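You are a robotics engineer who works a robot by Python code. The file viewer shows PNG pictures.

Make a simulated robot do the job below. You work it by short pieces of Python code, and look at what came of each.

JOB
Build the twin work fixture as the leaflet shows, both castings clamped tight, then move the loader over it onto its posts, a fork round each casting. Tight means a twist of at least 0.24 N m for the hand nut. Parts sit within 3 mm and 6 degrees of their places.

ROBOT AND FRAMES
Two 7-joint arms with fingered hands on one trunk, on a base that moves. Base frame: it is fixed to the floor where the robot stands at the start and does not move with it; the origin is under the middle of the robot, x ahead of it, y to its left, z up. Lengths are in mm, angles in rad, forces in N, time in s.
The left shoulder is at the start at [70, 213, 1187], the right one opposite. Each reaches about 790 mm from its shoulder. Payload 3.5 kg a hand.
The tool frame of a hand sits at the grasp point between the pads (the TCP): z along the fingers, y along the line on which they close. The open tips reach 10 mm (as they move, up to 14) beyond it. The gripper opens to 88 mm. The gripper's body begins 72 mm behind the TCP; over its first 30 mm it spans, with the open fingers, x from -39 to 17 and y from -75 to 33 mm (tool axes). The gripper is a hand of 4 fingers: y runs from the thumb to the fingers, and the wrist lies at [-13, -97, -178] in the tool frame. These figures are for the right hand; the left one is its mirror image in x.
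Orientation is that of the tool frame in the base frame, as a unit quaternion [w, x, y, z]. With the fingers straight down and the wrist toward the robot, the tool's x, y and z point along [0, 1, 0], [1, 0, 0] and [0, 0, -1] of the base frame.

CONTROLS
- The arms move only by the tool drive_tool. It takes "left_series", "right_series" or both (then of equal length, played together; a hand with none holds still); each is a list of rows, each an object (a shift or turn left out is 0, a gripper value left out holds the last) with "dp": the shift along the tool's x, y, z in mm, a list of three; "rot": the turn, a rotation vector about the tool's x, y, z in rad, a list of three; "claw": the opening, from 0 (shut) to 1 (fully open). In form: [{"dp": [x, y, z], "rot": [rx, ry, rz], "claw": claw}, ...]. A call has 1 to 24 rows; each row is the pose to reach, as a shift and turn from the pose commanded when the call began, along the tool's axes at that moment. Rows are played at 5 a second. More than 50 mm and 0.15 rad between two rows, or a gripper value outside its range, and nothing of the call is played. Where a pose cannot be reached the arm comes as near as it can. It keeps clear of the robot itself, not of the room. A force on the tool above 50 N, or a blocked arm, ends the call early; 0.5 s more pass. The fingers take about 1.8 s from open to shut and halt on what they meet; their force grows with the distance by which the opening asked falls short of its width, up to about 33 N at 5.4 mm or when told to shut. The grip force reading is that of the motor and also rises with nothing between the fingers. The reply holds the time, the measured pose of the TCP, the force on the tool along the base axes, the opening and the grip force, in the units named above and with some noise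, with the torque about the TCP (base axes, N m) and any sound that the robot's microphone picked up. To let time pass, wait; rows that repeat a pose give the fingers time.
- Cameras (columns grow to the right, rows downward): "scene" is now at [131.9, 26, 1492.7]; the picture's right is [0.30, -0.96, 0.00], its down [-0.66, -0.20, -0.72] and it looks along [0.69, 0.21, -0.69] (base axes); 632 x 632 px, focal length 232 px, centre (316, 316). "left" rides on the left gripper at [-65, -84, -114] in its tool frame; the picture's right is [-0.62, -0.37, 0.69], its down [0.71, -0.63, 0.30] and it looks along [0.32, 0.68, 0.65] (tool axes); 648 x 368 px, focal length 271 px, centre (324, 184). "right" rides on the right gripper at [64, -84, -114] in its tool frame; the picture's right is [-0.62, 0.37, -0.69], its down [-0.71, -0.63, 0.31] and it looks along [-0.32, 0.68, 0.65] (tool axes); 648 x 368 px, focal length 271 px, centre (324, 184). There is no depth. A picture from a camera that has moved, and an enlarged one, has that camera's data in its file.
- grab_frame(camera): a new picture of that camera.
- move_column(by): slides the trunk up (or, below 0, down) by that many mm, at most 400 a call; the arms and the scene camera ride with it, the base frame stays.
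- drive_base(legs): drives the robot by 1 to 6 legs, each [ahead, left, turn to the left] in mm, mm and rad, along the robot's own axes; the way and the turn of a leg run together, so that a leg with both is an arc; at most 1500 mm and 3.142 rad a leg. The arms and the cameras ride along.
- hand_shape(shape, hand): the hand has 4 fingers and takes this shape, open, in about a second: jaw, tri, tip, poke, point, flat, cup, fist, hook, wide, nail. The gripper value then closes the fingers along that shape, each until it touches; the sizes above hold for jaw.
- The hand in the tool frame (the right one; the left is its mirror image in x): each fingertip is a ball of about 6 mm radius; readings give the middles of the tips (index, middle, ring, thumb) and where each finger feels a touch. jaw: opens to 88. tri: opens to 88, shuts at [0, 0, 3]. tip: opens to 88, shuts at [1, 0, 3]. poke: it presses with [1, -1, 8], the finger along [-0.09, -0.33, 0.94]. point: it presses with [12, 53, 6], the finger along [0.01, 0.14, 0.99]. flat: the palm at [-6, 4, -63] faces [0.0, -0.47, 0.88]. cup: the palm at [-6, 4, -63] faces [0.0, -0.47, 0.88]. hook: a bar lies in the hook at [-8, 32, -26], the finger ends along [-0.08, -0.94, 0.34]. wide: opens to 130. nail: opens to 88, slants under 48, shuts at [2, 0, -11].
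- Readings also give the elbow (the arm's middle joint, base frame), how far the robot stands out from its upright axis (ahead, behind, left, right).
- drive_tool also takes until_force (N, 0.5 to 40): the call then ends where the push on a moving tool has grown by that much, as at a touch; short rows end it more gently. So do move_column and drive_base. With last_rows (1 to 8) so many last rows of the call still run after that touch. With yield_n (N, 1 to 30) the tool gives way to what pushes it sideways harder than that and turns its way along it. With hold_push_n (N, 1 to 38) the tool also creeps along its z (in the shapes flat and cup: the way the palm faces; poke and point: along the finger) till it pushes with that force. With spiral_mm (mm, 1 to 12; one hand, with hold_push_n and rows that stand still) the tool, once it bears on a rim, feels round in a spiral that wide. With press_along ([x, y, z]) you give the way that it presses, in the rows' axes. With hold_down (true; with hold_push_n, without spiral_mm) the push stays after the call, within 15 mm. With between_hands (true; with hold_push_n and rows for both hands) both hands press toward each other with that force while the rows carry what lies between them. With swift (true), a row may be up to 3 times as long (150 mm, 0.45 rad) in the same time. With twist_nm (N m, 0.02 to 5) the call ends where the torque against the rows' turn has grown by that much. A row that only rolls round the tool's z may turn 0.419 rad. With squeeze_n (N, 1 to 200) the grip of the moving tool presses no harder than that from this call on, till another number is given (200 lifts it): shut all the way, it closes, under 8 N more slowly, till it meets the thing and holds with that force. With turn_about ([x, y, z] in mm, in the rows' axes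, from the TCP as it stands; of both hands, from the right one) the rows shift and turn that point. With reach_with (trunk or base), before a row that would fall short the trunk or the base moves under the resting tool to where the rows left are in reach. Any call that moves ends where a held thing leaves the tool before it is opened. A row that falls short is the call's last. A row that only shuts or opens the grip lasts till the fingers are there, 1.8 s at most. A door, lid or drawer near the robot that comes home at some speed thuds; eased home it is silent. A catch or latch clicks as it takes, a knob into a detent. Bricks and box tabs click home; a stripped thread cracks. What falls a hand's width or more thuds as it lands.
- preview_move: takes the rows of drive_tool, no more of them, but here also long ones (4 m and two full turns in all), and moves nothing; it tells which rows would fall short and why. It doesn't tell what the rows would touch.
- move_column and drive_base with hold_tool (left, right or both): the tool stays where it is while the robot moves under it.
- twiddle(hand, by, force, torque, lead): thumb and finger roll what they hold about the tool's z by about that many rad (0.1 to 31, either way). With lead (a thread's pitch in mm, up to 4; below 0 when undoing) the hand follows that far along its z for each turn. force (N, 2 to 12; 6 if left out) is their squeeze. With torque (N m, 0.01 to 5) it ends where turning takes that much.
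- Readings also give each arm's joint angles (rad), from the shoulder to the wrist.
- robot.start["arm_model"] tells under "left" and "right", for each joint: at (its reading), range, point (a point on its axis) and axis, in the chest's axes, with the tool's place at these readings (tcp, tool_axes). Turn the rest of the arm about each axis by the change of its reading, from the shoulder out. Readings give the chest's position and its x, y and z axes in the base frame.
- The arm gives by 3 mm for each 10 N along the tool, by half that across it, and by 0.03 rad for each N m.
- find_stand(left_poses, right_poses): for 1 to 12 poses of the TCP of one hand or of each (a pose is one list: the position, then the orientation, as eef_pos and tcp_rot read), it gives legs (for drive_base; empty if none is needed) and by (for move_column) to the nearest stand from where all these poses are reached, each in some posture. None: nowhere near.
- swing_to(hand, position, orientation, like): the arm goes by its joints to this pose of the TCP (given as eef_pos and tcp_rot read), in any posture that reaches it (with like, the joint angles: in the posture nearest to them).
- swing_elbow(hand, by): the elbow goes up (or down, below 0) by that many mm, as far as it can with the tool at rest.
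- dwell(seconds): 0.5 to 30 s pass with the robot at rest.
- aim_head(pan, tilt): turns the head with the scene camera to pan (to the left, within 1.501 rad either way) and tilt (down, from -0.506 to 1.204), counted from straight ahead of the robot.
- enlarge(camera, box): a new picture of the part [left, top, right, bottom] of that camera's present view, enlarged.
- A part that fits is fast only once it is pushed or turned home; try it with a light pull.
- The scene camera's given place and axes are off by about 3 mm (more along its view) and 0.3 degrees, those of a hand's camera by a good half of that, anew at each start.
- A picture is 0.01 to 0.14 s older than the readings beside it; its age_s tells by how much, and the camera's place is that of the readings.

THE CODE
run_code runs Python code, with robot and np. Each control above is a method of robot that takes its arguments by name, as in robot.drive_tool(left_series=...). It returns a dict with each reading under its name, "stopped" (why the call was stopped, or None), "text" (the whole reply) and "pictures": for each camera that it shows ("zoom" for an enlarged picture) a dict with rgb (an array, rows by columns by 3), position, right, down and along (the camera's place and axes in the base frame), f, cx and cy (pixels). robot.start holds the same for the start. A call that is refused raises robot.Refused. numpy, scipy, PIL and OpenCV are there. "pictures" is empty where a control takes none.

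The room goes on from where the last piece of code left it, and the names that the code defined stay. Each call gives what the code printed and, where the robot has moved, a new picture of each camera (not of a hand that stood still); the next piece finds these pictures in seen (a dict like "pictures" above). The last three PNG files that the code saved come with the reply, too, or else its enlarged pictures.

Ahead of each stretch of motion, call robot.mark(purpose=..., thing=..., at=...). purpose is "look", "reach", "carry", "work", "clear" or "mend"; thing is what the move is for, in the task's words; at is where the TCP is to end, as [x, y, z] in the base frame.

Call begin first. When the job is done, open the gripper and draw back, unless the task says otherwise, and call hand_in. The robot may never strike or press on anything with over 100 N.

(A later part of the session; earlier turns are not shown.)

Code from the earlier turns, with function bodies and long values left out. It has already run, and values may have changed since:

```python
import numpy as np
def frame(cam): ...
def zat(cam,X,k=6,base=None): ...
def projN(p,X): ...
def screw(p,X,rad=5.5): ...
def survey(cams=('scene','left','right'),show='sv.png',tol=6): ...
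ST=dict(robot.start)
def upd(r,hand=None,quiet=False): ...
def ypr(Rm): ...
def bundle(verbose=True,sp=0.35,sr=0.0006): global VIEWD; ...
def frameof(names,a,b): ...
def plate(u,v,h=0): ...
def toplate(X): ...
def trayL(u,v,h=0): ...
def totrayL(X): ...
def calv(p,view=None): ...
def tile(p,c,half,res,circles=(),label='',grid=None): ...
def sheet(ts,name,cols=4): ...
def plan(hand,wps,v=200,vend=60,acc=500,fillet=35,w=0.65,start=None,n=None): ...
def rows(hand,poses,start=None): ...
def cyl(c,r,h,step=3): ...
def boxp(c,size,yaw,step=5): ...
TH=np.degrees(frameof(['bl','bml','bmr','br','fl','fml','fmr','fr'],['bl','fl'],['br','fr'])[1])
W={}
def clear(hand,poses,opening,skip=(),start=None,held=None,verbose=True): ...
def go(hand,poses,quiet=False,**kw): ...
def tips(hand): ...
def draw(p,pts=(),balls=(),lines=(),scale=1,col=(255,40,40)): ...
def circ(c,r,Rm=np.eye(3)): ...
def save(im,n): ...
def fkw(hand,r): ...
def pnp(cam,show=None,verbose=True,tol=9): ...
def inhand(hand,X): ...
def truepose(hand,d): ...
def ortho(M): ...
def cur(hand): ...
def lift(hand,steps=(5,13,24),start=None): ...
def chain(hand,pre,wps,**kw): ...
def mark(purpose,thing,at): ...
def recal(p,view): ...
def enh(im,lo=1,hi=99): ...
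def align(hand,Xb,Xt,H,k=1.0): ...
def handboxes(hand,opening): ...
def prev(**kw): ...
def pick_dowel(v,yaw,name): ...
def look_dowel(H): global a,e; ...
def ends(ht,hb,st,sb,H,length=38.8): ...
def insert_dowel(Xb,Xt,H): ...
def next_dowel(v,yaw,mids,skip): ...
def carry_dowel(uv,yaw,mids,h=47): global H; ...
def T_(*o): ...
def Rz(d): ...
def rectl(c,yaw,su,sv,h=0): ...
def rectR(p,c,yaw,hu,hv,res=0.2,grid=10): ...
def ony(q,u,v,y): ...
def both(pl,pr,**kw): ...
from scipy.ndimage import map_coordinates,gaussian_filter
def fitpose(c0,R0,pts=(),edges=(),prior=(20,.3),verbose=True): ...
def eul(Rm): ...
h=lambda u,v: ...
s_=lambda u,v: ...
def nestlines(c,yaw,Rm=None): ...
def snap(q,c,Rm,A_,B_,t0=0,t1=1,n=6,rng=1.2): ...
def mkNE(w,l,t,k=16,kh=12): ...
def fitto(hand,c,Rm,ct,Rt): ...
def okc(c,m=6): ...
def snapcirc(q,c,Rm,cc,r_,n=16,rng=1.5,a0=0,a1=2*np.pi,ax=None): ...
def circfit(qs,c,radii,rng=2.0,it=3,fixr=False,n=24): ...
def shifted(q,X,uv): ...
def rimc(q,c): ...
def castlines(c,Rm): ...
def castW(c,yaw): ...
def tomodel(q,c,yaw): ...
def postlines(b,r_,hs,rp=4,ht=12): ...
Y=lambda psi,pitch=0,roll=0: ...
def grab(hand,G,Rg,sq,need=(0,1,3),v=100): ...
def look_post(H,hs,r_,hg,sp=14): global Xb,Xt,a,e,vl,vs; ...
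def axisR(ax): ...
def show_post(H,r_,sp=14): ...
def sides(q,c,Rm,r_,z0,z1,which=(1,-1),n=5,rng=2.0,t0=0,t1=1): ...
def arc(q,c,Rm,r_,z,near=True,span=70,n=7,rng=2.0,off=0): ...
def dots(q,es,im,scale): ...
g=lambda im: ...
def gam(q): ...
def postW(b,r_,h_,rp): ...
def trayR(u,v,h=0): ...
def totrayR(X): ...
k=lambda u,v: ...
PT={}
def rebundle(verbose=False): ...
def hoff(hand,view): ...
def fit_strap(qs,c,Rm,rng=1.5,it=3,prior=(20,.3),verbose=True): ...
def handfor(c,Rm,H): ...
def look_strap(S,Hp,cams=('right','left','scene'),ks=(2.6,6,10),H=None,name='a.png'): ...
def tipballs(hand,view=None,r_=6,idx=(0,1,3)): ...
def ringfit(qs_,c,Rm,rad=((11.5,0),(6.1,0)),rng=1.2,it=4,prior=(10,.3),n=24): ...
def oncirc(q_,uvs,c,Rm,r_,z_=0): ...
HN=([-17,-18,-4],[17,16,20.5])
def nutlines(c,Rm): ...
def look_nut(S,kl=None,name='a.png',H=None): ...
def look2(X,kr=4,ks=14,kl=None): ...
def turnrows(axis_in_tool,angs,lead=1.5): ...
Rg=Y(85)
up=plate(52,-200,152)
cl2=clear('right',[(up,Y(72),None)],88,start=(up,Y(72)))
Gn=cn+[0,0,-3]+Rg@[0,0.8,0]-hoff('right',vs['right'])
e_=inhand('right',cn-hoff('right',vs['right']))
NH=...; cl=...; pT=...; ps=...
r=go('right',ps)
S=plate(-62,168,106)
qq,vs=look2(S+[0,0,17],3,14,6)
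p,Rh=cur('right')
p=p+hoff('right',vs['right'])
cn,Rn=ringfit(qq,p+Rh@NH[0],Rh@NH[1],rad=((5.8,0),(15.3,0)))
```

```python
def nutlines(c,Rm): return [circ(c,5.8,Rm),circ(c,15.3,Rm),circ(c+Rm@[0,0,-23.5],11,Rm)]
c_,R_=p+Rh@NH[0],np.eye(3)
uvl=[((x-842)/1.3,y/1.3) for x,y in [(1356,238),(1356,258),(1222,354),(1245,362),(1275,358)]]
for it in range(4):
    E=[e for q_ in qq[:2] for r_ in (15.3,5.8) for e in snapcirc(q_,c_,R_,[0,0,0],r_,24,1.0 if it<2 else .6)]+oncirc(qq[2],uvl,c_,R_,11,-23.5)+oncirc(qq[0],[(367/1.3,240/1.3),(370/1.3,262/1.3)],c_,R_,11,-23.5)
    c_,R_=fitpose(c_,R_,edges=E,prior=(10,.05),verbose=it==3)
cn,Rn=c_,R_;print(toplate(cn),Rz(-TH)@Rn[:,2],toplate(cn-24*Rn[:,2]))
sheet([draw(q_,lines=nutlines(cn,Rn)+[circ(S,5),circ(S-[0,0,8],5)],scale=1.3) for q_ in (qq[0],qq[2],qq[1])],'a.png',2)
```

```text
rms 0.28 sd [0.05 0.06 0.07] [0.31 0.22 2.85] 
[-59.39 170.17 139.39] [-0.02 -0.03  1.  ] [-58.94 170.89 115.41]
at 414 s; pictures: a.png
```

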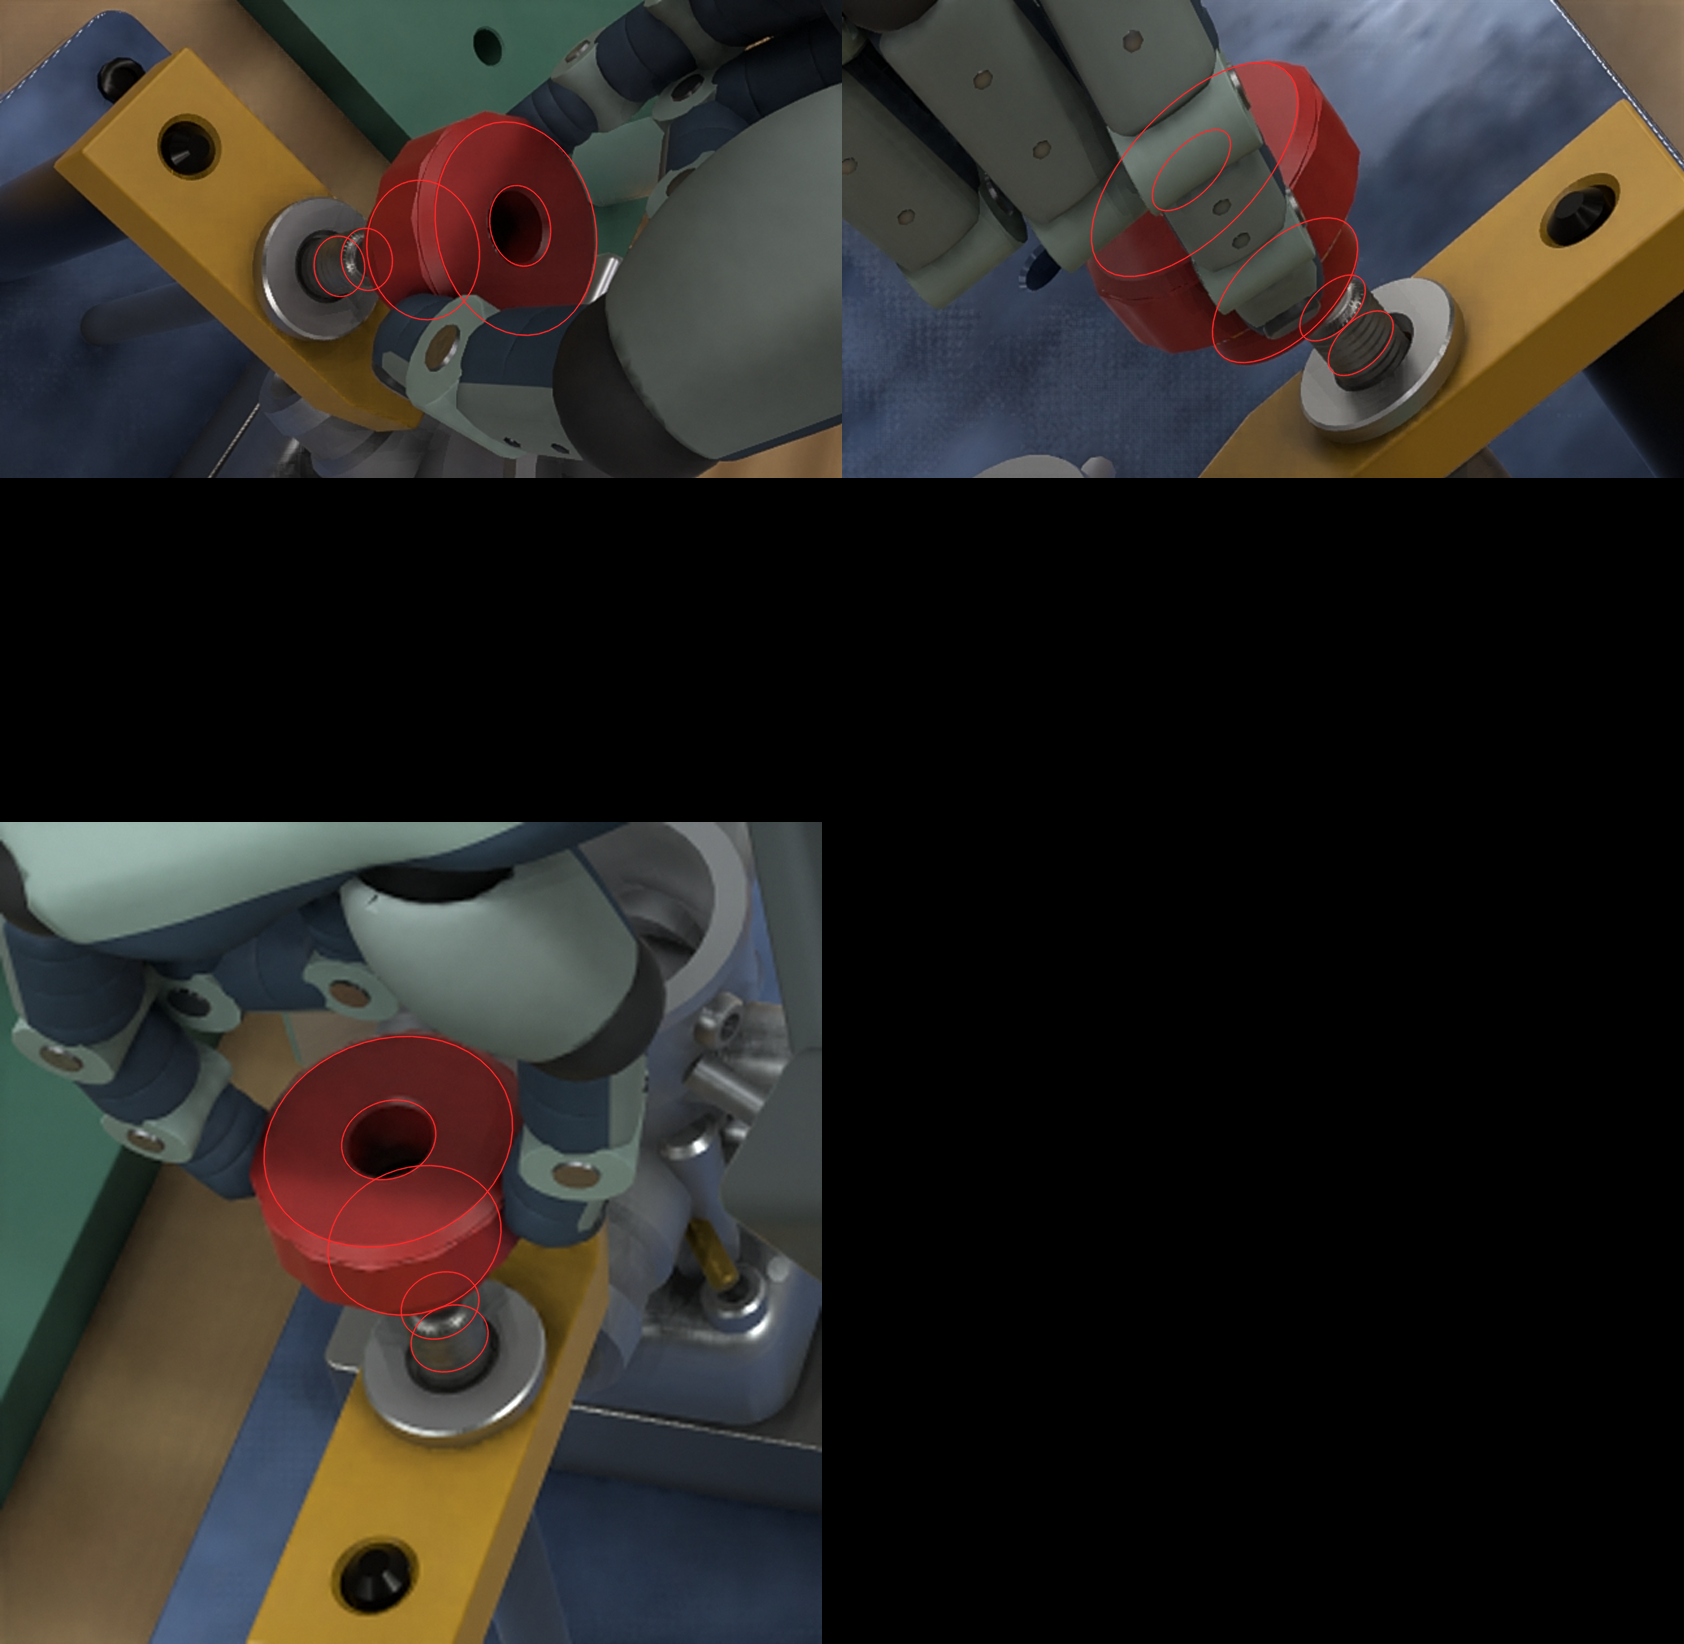

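```python
pF,RF=align('right',cn-24*Rn[:,2]+Rz(TH)@[-.3,-.1,0],cn+Rz(TH)@[-.3,0,0],plate(-62.1,168.1,94),k=0.5);print(toplate(pF),ypr(RF))
ps=[(pF+[0,0,z_],RF,None) for z_ in (19,16.5,14,11,8,5,3)]
mark('carry','hand nut',pF+[0,0,6])
r=go('right',ps,until_force=3.5);print(cur('right')[0]-pF,r['right_fingertips'],r.get('right_touch'))
cn,Rn,qq,vs=look_nut(S,6)
```

```text
[-62.43 169.82 115.97] [98.22 -0.93  0.32]
right pos [ 648.1  335.3 1023.9] ypr [98.38 -0.79  0.17] F [-0.9, 2.0, 0.2] M [0.01, -0.02, -0.05] w 27.2 gf 8.0
STOPPED: stopped in row 7 (right hand): the force on the tool changed by as much as was asked; the commanded pose now lies on the row's line, as far along as the tool got
{'right_touch': [[0.4, 17.6, 3.4], None, None, [-1.1, -16.0, 3.3]], "right joints allow a turn about the tool's z of": [0.698, -0.349], 'stopped in row 7 (right hand)': "the force on the tool changed by as much as was asked; the commanded pose now lies on the row's line, as far along as the tool got"}
[-1.59 -1.37  5.53] [[-1.1, 20.1, 3.1], [-6.9, -1.7, -48.6], [-20.6, -4.2, -55.6], [-1.3, -21.5, 3.0]] [[0.4, 17.6, 3.4], None, None, [-1.1, -16.0, 3.3]]
dropped [(141, 'br'), (141, 'Lbl'), (142, 'Lbr')]
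from grip [-63.28 167.48 124.56]
rms 0.15 sd [0.13 0.15 0.23] [0.45 0.5  2.17] 
top [-62.43 167.97 125.2 ] [ 0.01 -0.01  1.  ] bottom [-62.77 168.24 101.2 ] in hand [-1.55 -0.81 -3.24]
at 416 s; pictures: scene, right, a.png
```

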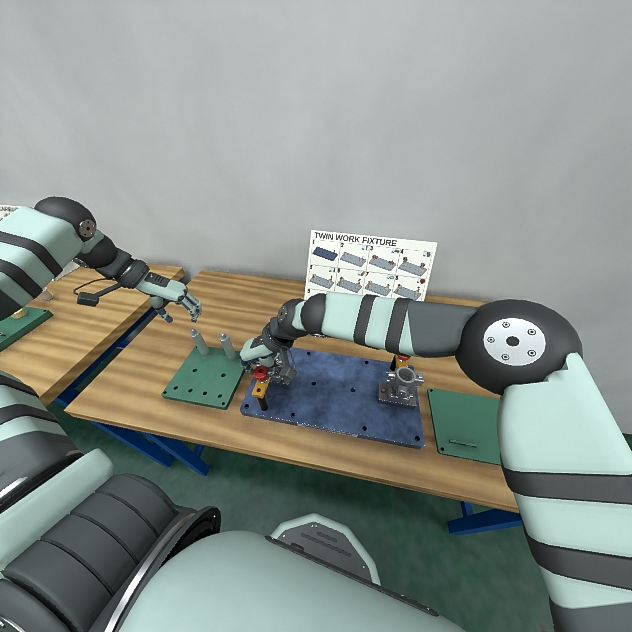

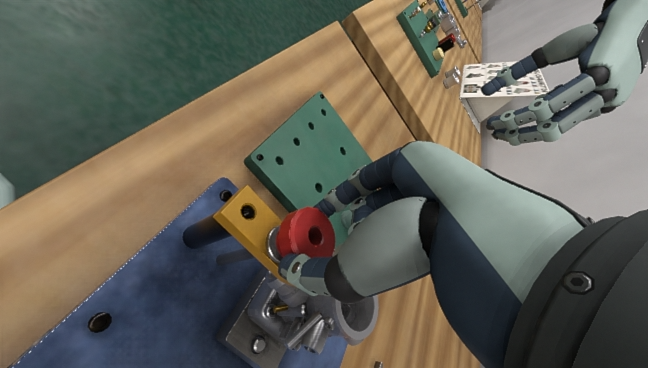

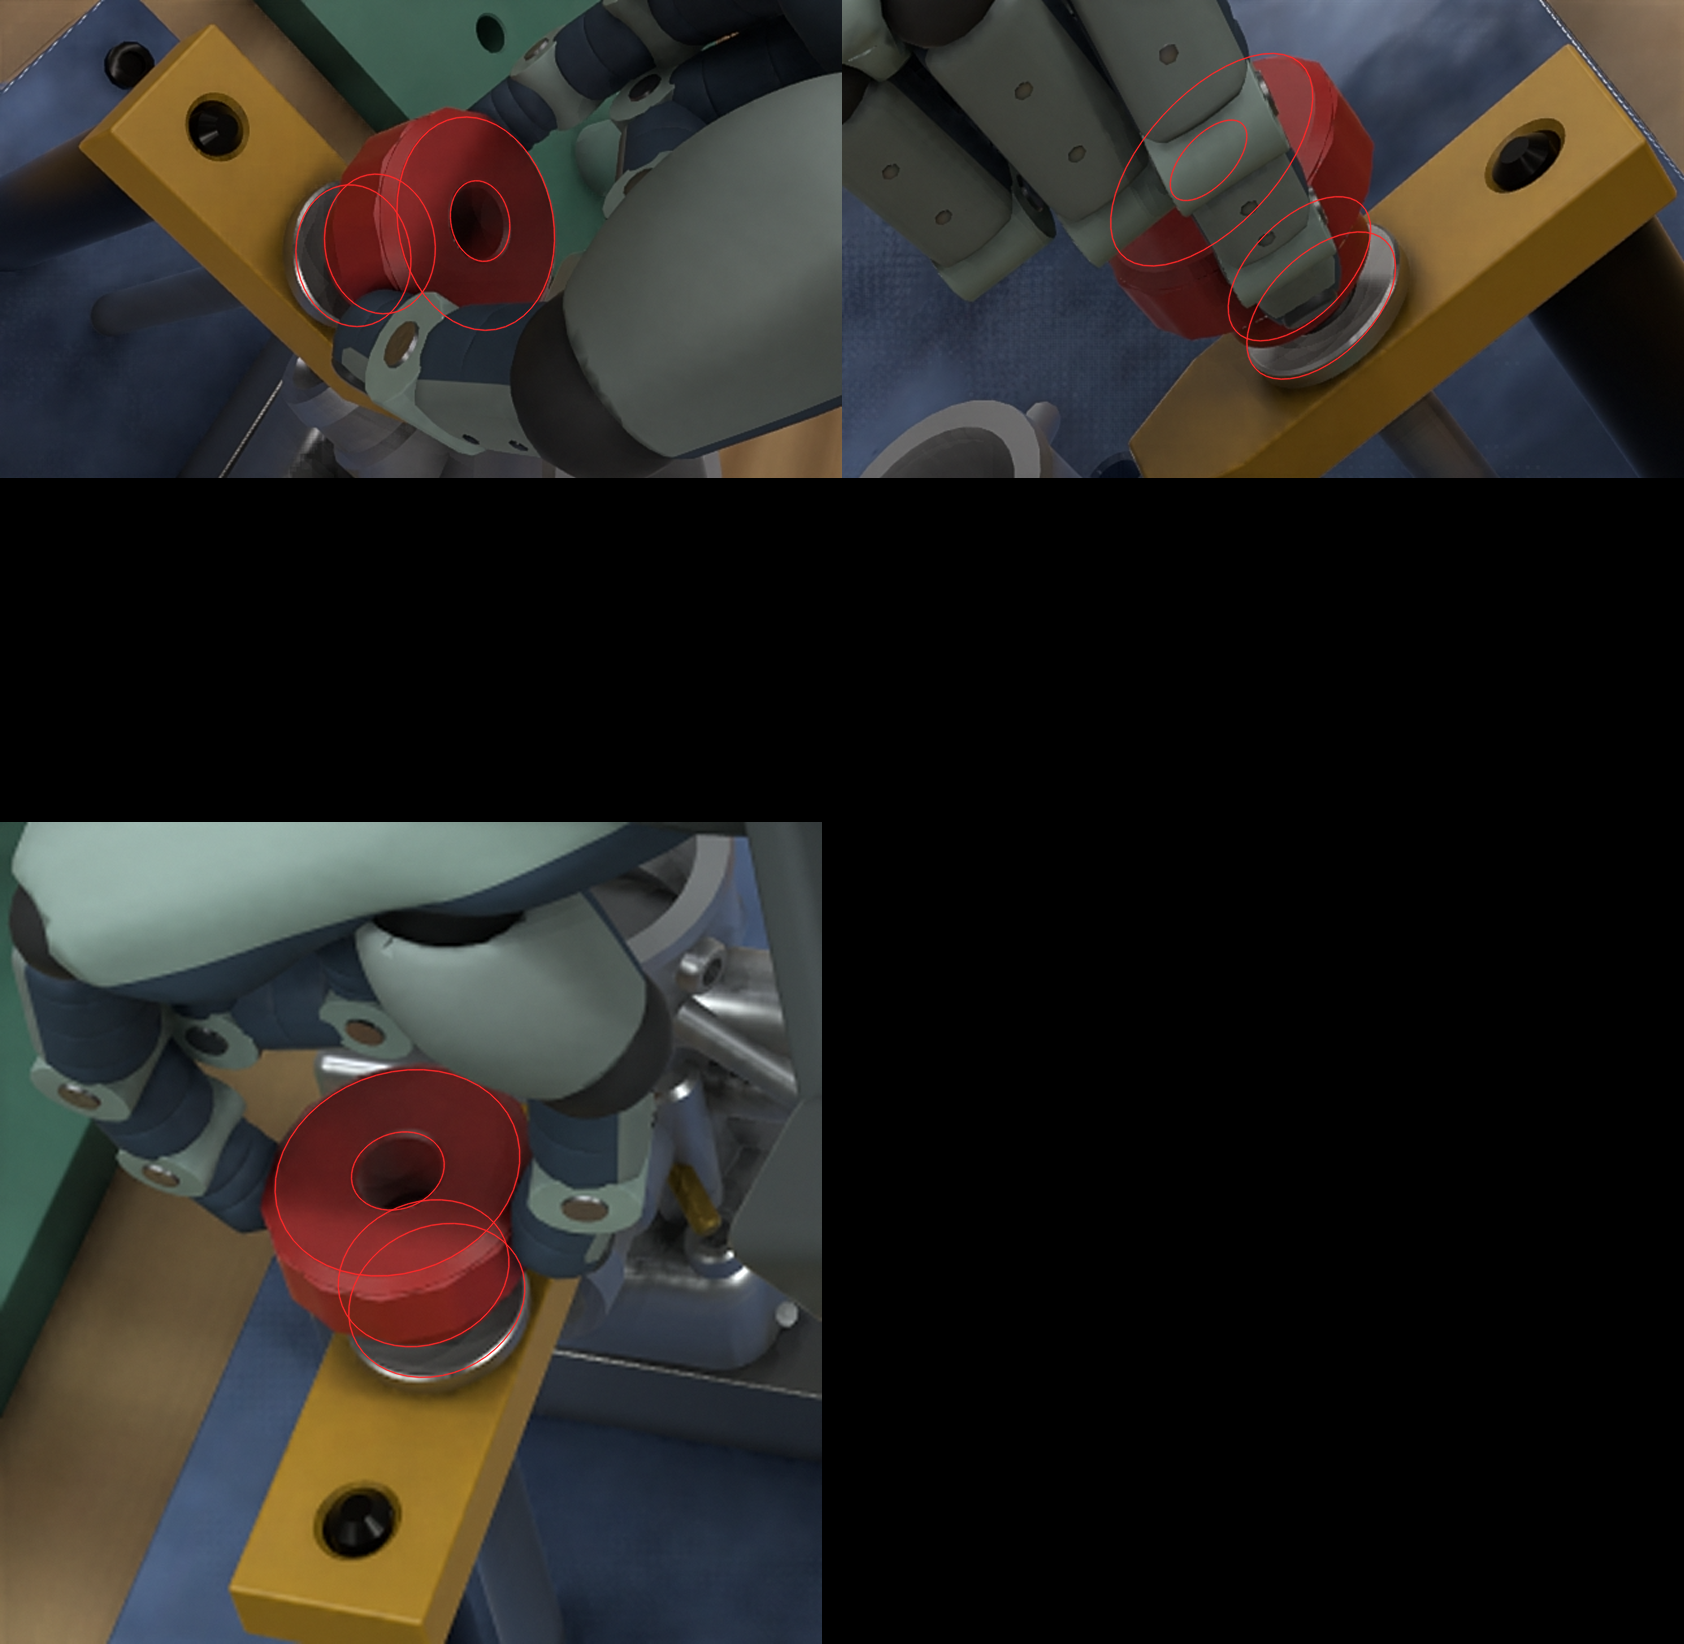

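```python
mark('work','hand nut',pF)
r=robot.twiddle(hand='right',by=9.2,lead=1.8,force=6);upd(r,'right')
cn,Rn,qq,vs=look_nut(S,6)
```

```text
right pos [ 648.4  334.4 1021.5] ypr [98.49 -0.89  0.41] F [-0.3, 0.7, -1.2] M [0.0, -0.01, 0.02] w 32.0 gf 0.1
{'fingers rolled': 9.18, 'strokes': 15}
dropped [(144, 'br'), (144, 'Lbl'), (145, 'Lbr')]
from grip [-62.17 166.38 121.59]
rms 0.16 sd [0.16 0.2  0.31] [0.87 0.83 1.75] 
top [-61.41 167.85 120.2 ] [ 0.15 -0.02  0.99] bottom [-64.95 168.34  96.47] in hand [-1.49  0.2  -1.22]
at 446 s; pictures: scene, right, a.png
```

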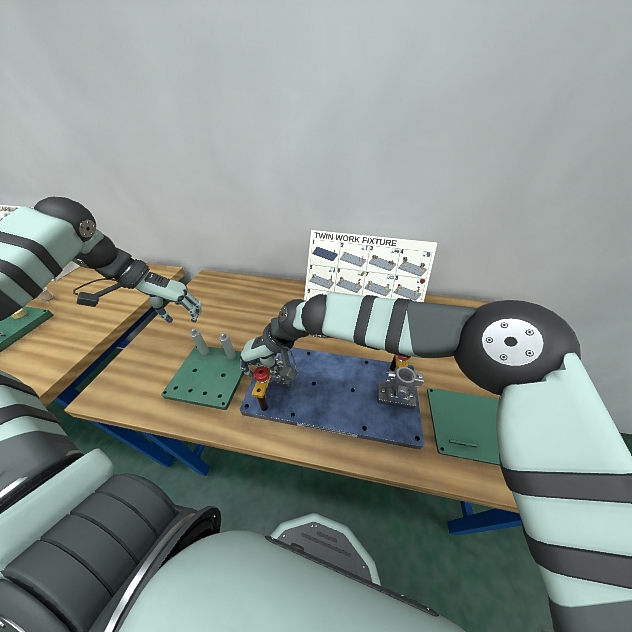

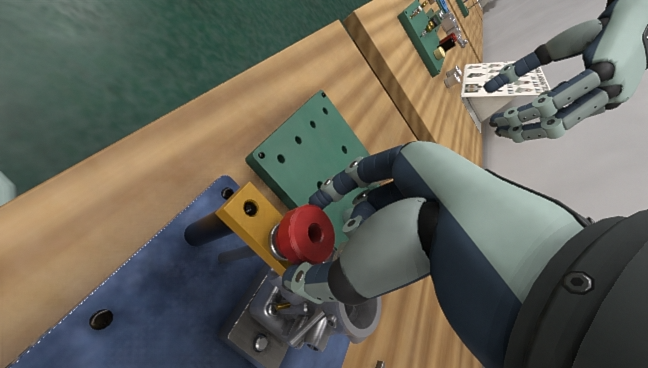

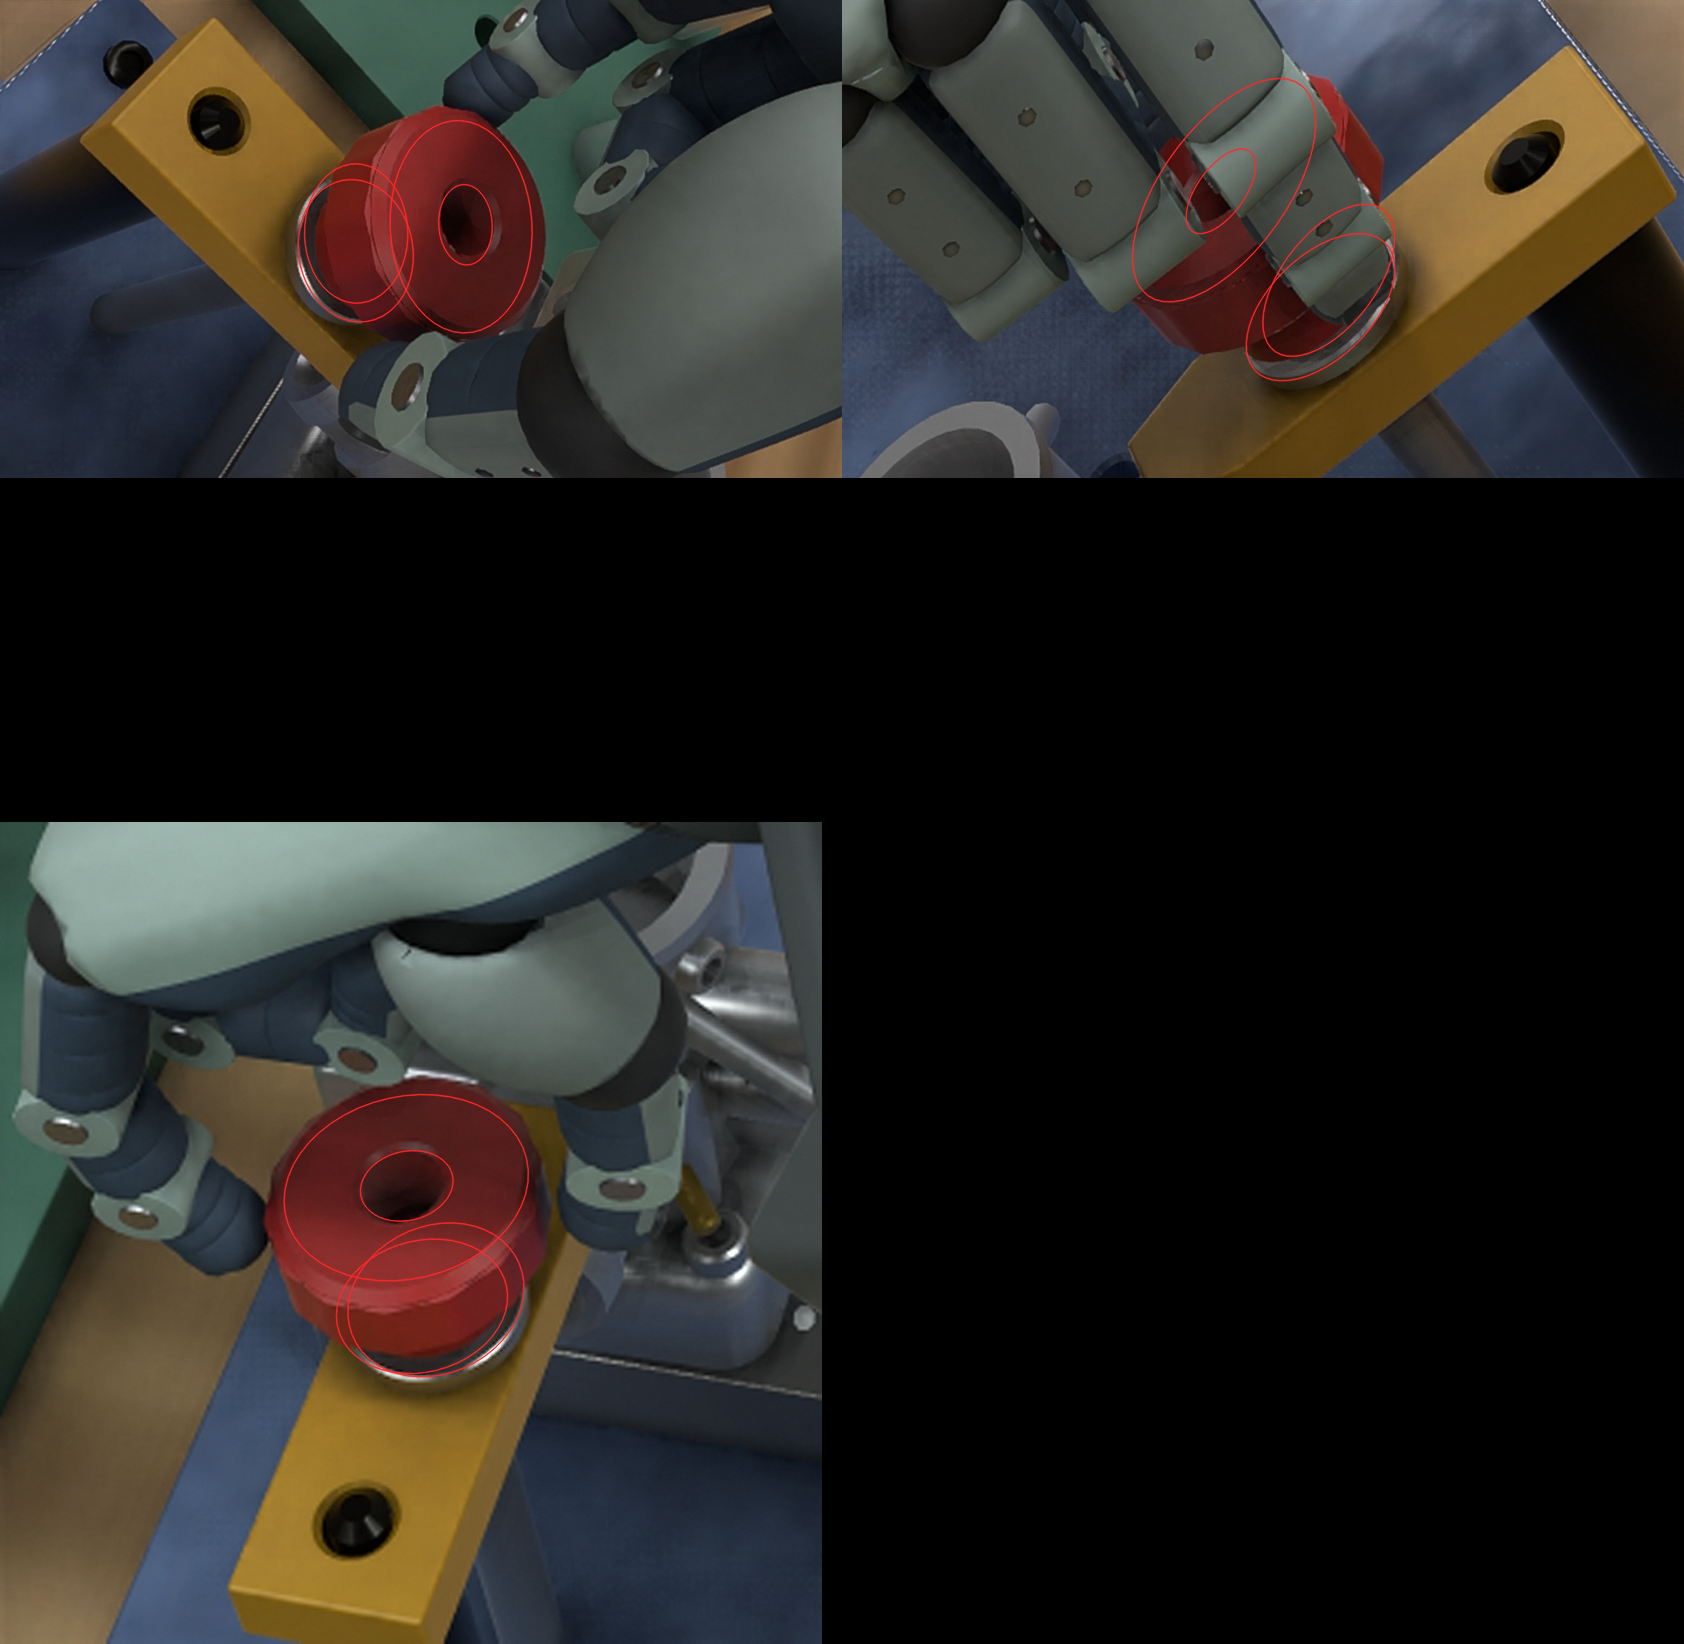

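```python
def nutheight(qq,uv0):
    best=[]
    hs=np.arange(116,127,.1);sc=np.zeros(len(hs))
    for q_ in qq:
        gg=gaussian_filter(q_['rgb'].astype(float),(1,1,0));gm=np.sqrt((np.gradient(gg,axis=0)**2+np.gradient(gg,axis=1)**2).sum(2));gm=np.minimum(gm,3)
        for i,h_ in enumerate(hs):
            P=np.vstack([circ(plate(*uv0,h_),15.3),circ(plate(*uv0,h_),5.8)]);uv=projN(q_,P)-.5
            sc[i]+=map_coordinates(gm,[uv[:,1],uv[:,0]],order=1).mean()
    return hs[sc.argmax()]
h_=nutheight(qq,(-62.1,168.05));cn=plate(-62.1,168.05,h_);print(h_,inhand('right',cn-hoff('right',vs['right'])),ST['right_fingertips'])
sheet([draw(q_,lines=nutlines(cn,np.eye(3)),scale=1.) for q_ in (qq[0],qq[2],qq[1])],'a.png',3)
```

```text
121.69999999999968 [-0.8   0.39 -2.72] [[4.6, 23.2, 2.3], [-7.1, -1.8, -42.2], [-21.0, -4.9, -49.9], [-6.5, -23.8, 2.7]]
at 446 s; pictures: a.png
```

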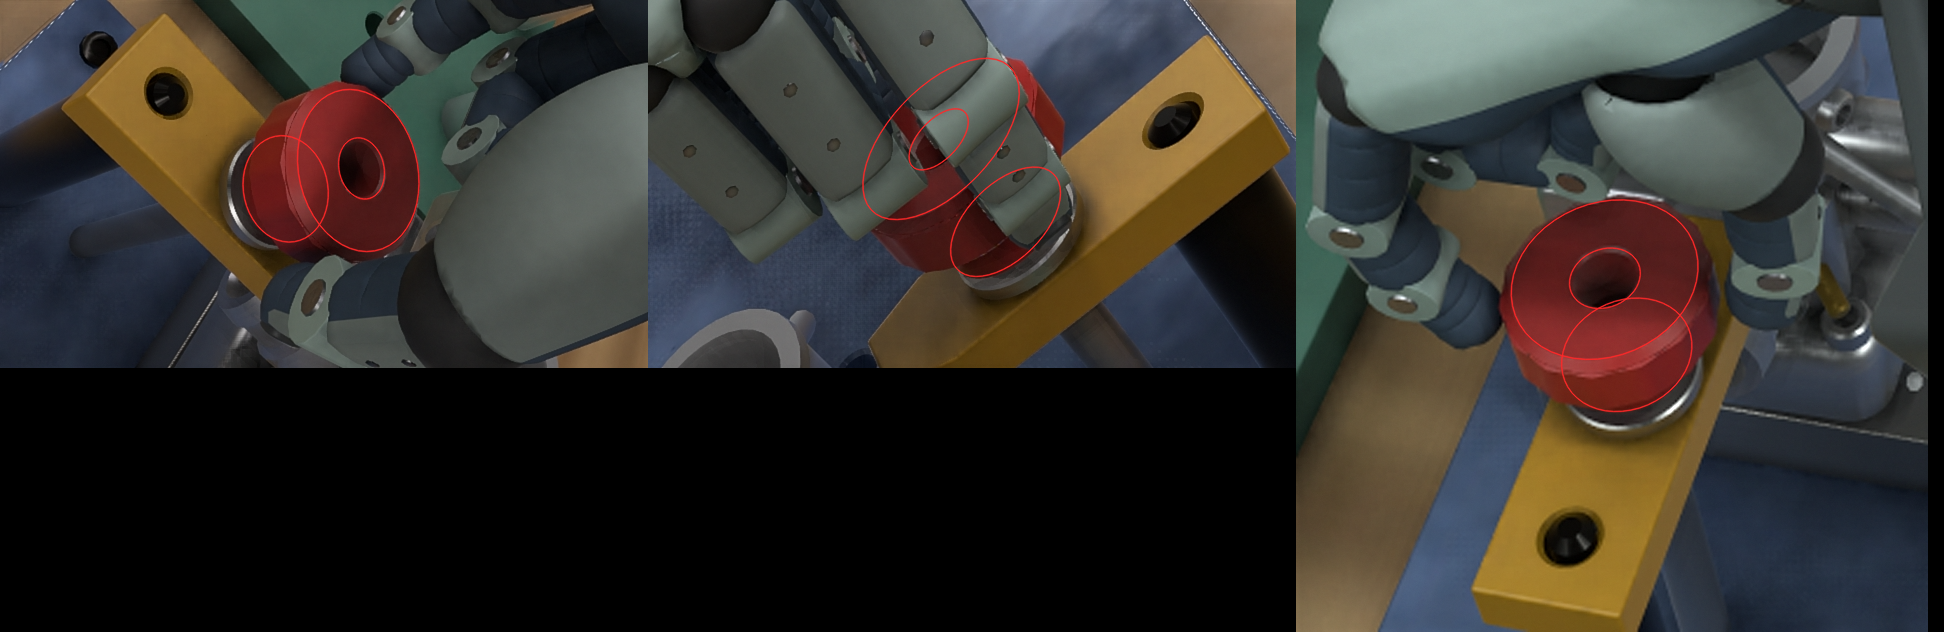

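```python
r=robot.twiddle(hand='right',by=11.3,lead=1.9,force=6);upd(r,'right');print(r['text'][-200:])
qq,vs=look2(S+[0,0,4],3,14,6)
h_=nutheight(qq,(-62.1,168.05));cn=plate(-62.1,168.05,h_);print(h_,inhand('right',cn-hoff('right',vs['right'])),ST['right_fingertips'])
sheet([draw(q_,lines=nutlines(cn,np.eye(3)),scale=1.) for q_ in (qq[0],qq[2],qq[1])],'a.png',3)
```

```text
right pos [ 647.4  334.4 1017.3] ypr [98.49 -0.89  0.41] F [0.7, 1.3, 0.6] M [-0.01, 0.0, 0.0] w 27.6 gf 9.3
STOPPED: the arm has no room for the strokes
{'left_mean force': [0.13, -0.12, 0.08], 'right_mean force': [-0.42, 1.71, 0.05], 'right_touch': [[1.8, 17.3, 4.0], None, None, [0.8, -15.9, 1.9]], 'fingers rolled': 9.215, 'strokes': 14}
.0, 1187.3]
chest axes: [[1.0, -0.0016, -0.003], [0.0016, 1.0, -0.003], [0.003, 0.003, 1.0]]
head pan, tilt: [0.3, 0.761]
fingers rolled: 9.215
strokes: 14
stopped: the arm has no room for the strokes
dropped [(147, 'br'), (147, 'Lbl'), (148, 'Lbr')]
118.89999999999984 [-1.13 -0.17 -3.78] [[0.4, 20.1, 2.4], [-7.4, -1.8, -48.6], [-20.6, -4.1, -55.0], [-0.7, -19.8, 1.0]]
at 483 s; pictures: scene, right, a.png
```

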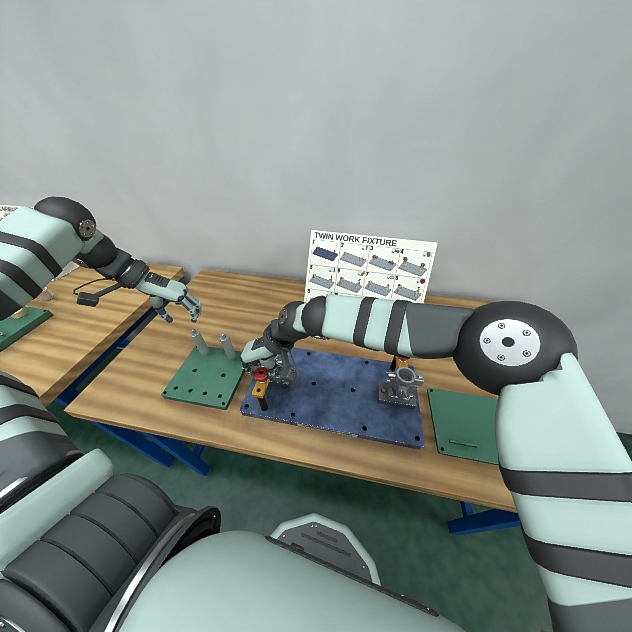

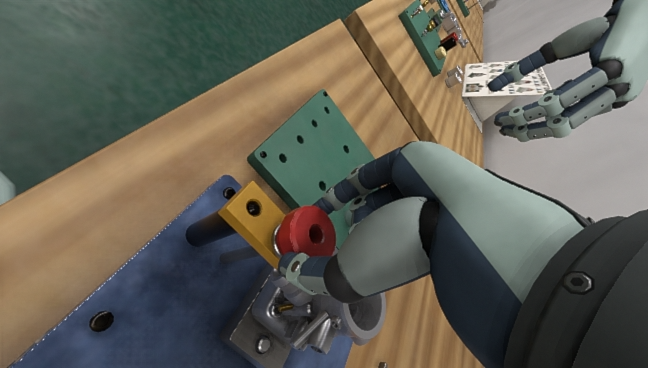

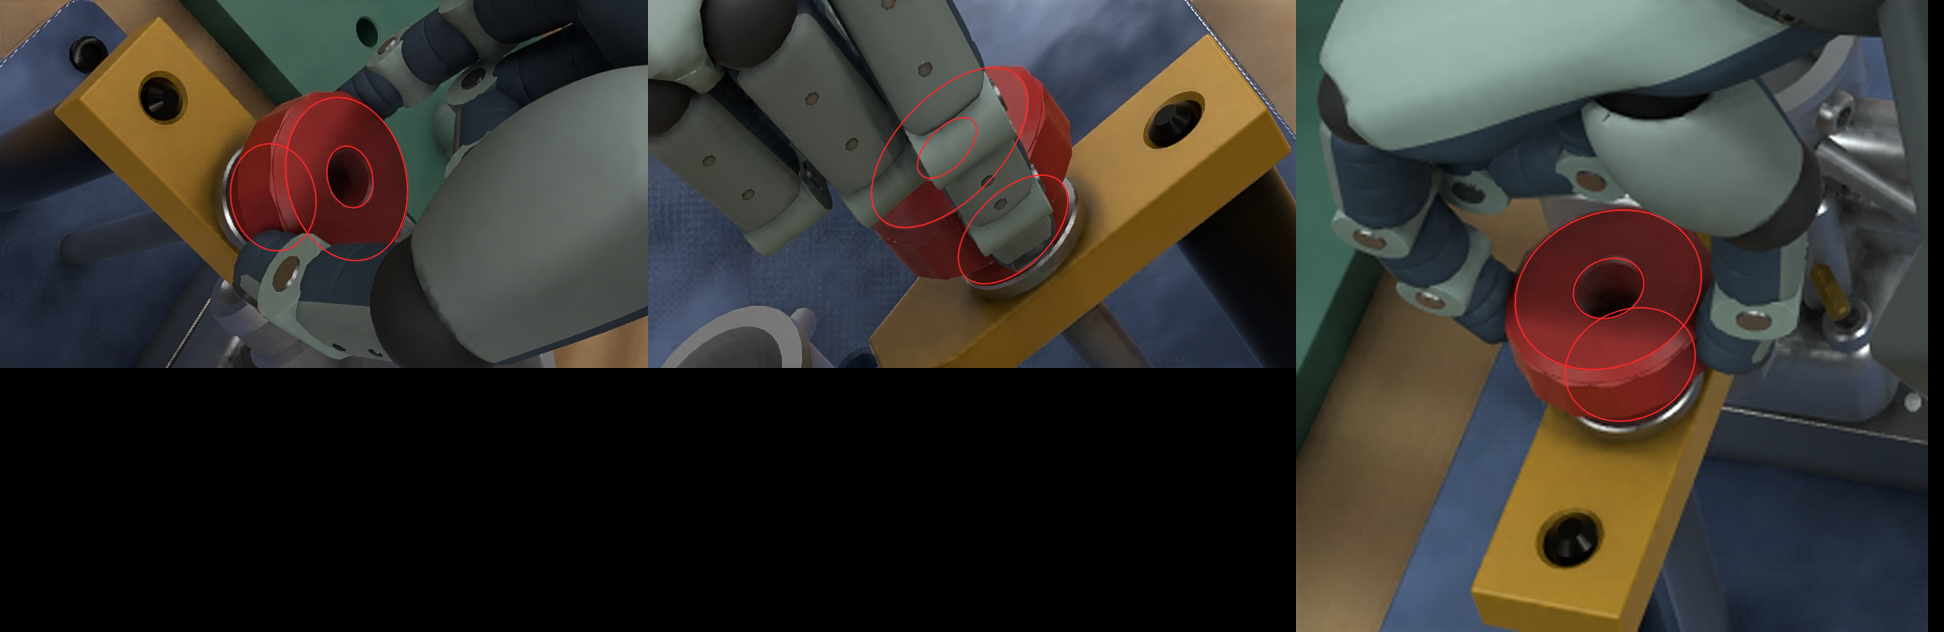

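```python
rw=turnrows([-0.9,-0.2],np.arange(1,14)*0.06)
t=robot.preview_move(right_series=rw)['text'];print(t[-400:])
p,Rh=cur('right')
cl=clear('right',[(p,Y(92-a_),None) for a_ in (15,30,45)],30,skip=('studL','sL'))
if 'every row' in t and okc(cl,5):
    mark('work','hand nut',p)
    r=go('right',[(p,Rh,0.0),(p,Rh,0.0)],squeeze_n=24);print(r['right_fingertips'],r.get('right_touch'))
    r=upd(robot.drive_tool(right_series=rw,twist_nm=0.33),'right');print(r['right_fingertips'],r.get('right_touch'))
    qq,vs=look2(S+[0,0,4],3,14,6)
    h_=nutheight(qq,(-62.1,168.05));cn=plate(-62.1,168.05,h_);print(h_,inhand('right',cn-hoff('right',vs['right'])))
    sheet([draw(q_,lines=nutlines(cn,np.eye(3)),scale=1.) for q_ in (qq[0],qq[2],qq[1])],'a.png',3)
```

```text
every row is in reach
right fingertips at the last pose, as now bent (base frame): [[660.0, 352.0, 1014.0], [654.0, 330.0, 1066.0], [663.0, 320.0, 1072.0], [637.0, 319.0, 1016.0]]
clearance (mm,row,box) {'castL': (17.4, 3, 0), 'hL': (13.1, 3, 0)}
right pos [ 648.3  334.5 1016.7] ypr [98.49 -0.78  0.29] F [-0.8, 0.6, -0.8] M [0.0, 0.06, 0.0] w 23.7 gf 24.2
{'left_mean force': [-0.09, 0.04, -0.03], 'right_mean force': [0.62, 1.17, 0.35], 'right_touch': [[-0.5, 16.5, 3.1], None, None, [0.7, -15.8, 2.6]], "right joints allow a turn about the tool's z of": [0.698, -0.349]}
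[[0.4, 19.7, 2.3], [-7.4, -1.8, -48.6], [-20.5, -3.1, -54.3], [-0.7, -18.7, 1.4]] [[-0.5, 16.5, 3.1], None, None, [0.7, -15.8, 2.6]]
right pos [ 644.5  337.5 1017. ] ypr [55.09 -0.8  -0.13] F [-6.9, 6.6, 0.2] M [0.07, 0.03, 0.35] w 23.2 gf 23.9
{'right_touch': [[0.9, 16.3, 3.2], None, None, [0.3, -15.9, 1.4]], "right joints allow a turn about the tool's z of": [0.175, -1.222]}
[[1.9, 17.9, 3.1], [-7.4, -1.8, -48.6], [-20.5, -3.1, -54.3], [0.1, -18.8, 1.4]] [[0.9, 16.3, 3.2], None, None, [0.3, -15.9, 1.4]]
dropped [(150, 'Lbl'), (151, 'Lbr')]
118.69999999999985 [-5.85 -0.28 -3.41]
at 489 s; pictures: scene, right, a.png
```

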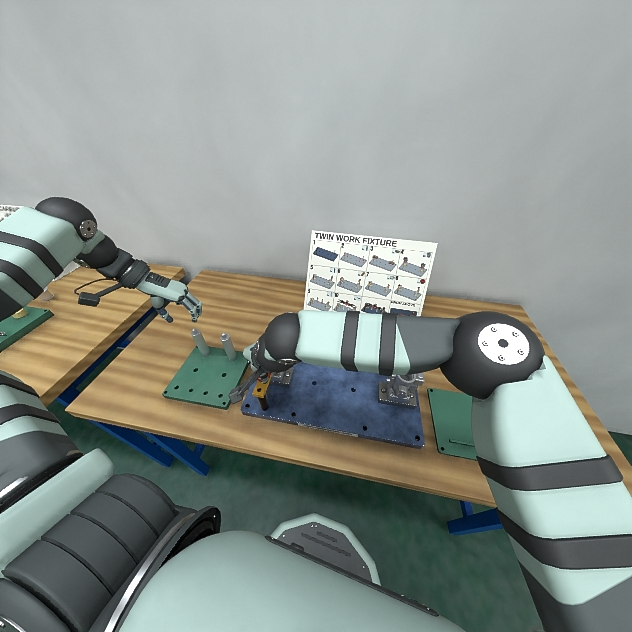

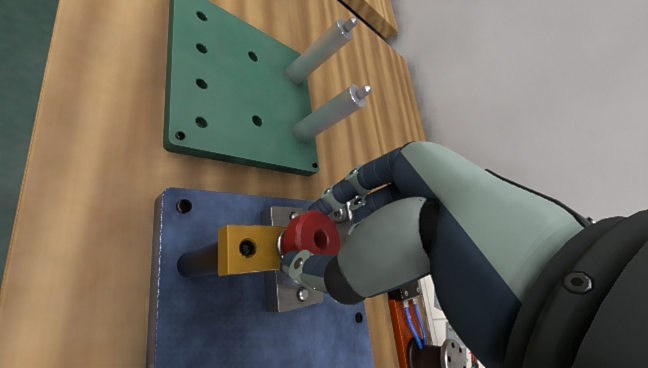

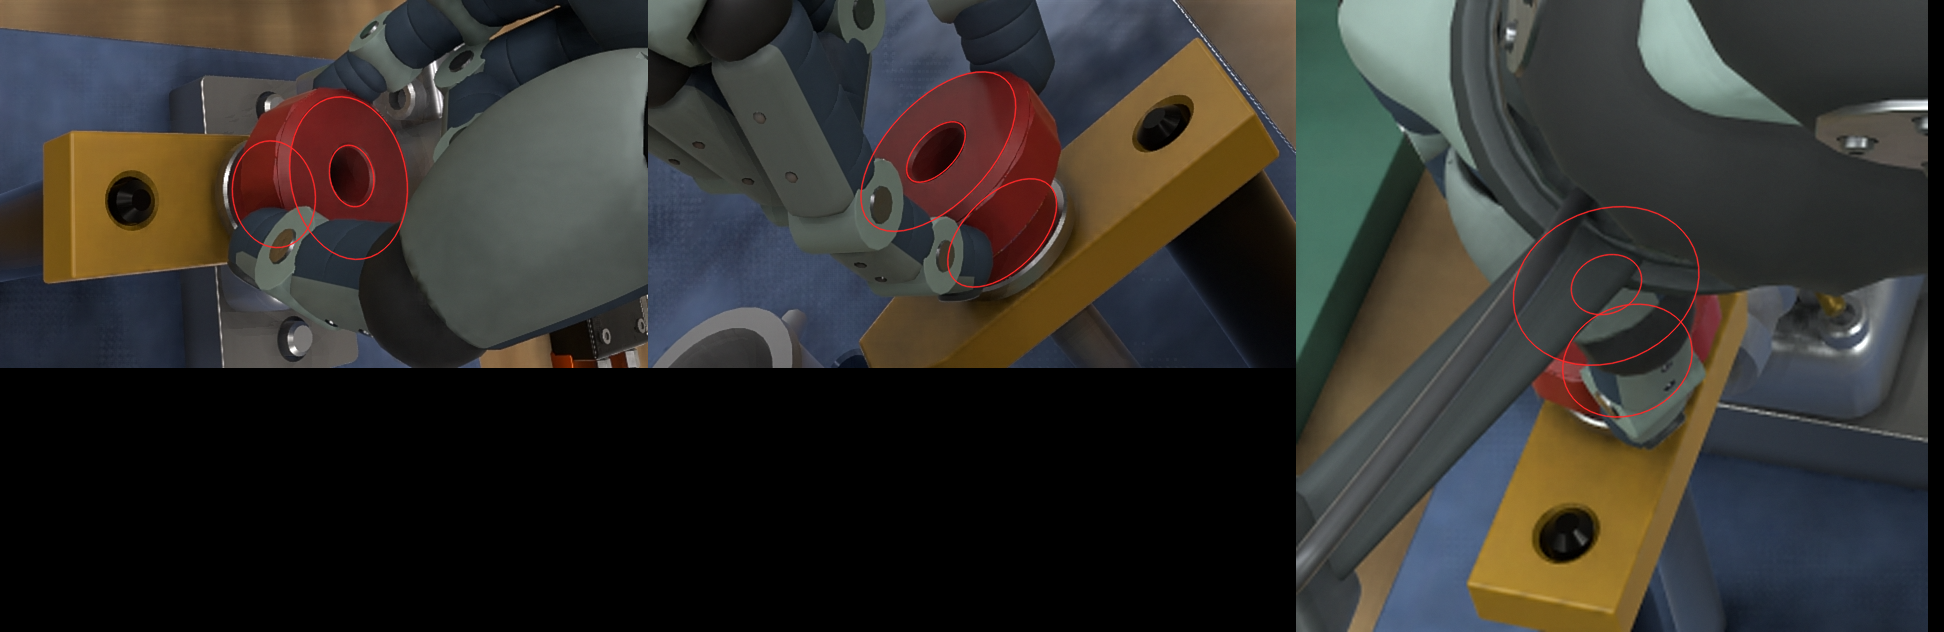

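```python
Ms=[]
for i in range(6):
    g_=robot.grab_frame(camera='right')
    if 'right_moment' in g_: Ms.append(np.r_[g_['right_moment'],g_['right_wrist_force'],g_['clock']])
print(list(g_.keys())[:30]);Ms=np.array(Ms);print(Ms)
p,Rh=cur('right');d=(p+hoff('right',vs['right'])-cn)/1000
M_=Ms.mean(0) if len(Ms) else np.r_[ST['right_moment'],ST['right_wrist_force']]
print('about the stud',M_[2]+np.cross(d,M_[3:6])[2])
```

```text
['stopped', 'text', 'taken', 'pictures']
[]
about the stud 0.34374275223466544
at 489 s; pictures: none, as the robot has not moved
```

```python
GP={}
for n,sg in (('g1',-1),('g2',1)):
    X=trayL(62,45*sg)+[0,0,97];q3=[calv(zat(cam,X+[0,0,3],k_),vs[cam]) for cam,k_ in (('right',9),('left',4.5),('scene',18))]
    c_,rr=circfit(q3,X,[12.0],rng=1.5);GP[n]=c_;print(totrayL(c_))
    sheet([draw(q_,lines=[circ(c_,rr[0]),circ(c_,5),circ(c_+[0,0,10],5),circ(c_+[0,0,15],2)]) for q_ in q3],n+'.png',3)
W['nL']=np.vstack([circ(plate(-62,168,h_),r_) for h_ in (106,112,118.7) for r_ in (8,17.3)])
p,Rh=cur('right');park=plate(-10,-300,200)
ps=[(p,Rh,44/88)]+plan('right',[(p+[0,0,45],Rh),(plate(-70,90,185),Y(65)),(plate(-45,-180,200),Y(80)),(park,Y(80))],v=240,fillet=50);print(len(ps))
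cl=clear('right',ps,44,skip=('studL','sL','nL'))
if okc(cl,5) and prev(right=ps):
    mark('clear','hand nut',park)
    r=go('right',ps)
```

```text
[734.78 498.46 995.19] [12.96] med 0.07 67
[ 61.96 -44.98  97.3 ]
[724.29 587.85 995.02] [12.97] med 0.1 68
[62.03 45.02 97.13]
16
clearance (mm,row,box) {'castL': (19.3, 1, 0), 'hL': (11.6, 1, 0)}
preview: every row is in reach
right pos [ 749.5 -129.9 1106. ] ypr [85.87 -0.34 -0.24] F [0.0, 0.1, -0.2] M [0.0, -0.01, 0.0] w 45.4 gf 0.2
{"right joints allow a turn about the tool's z of": [3.491, -2.443]}
at 495 s; pictures: scene, right, g1.png, g2.png
```

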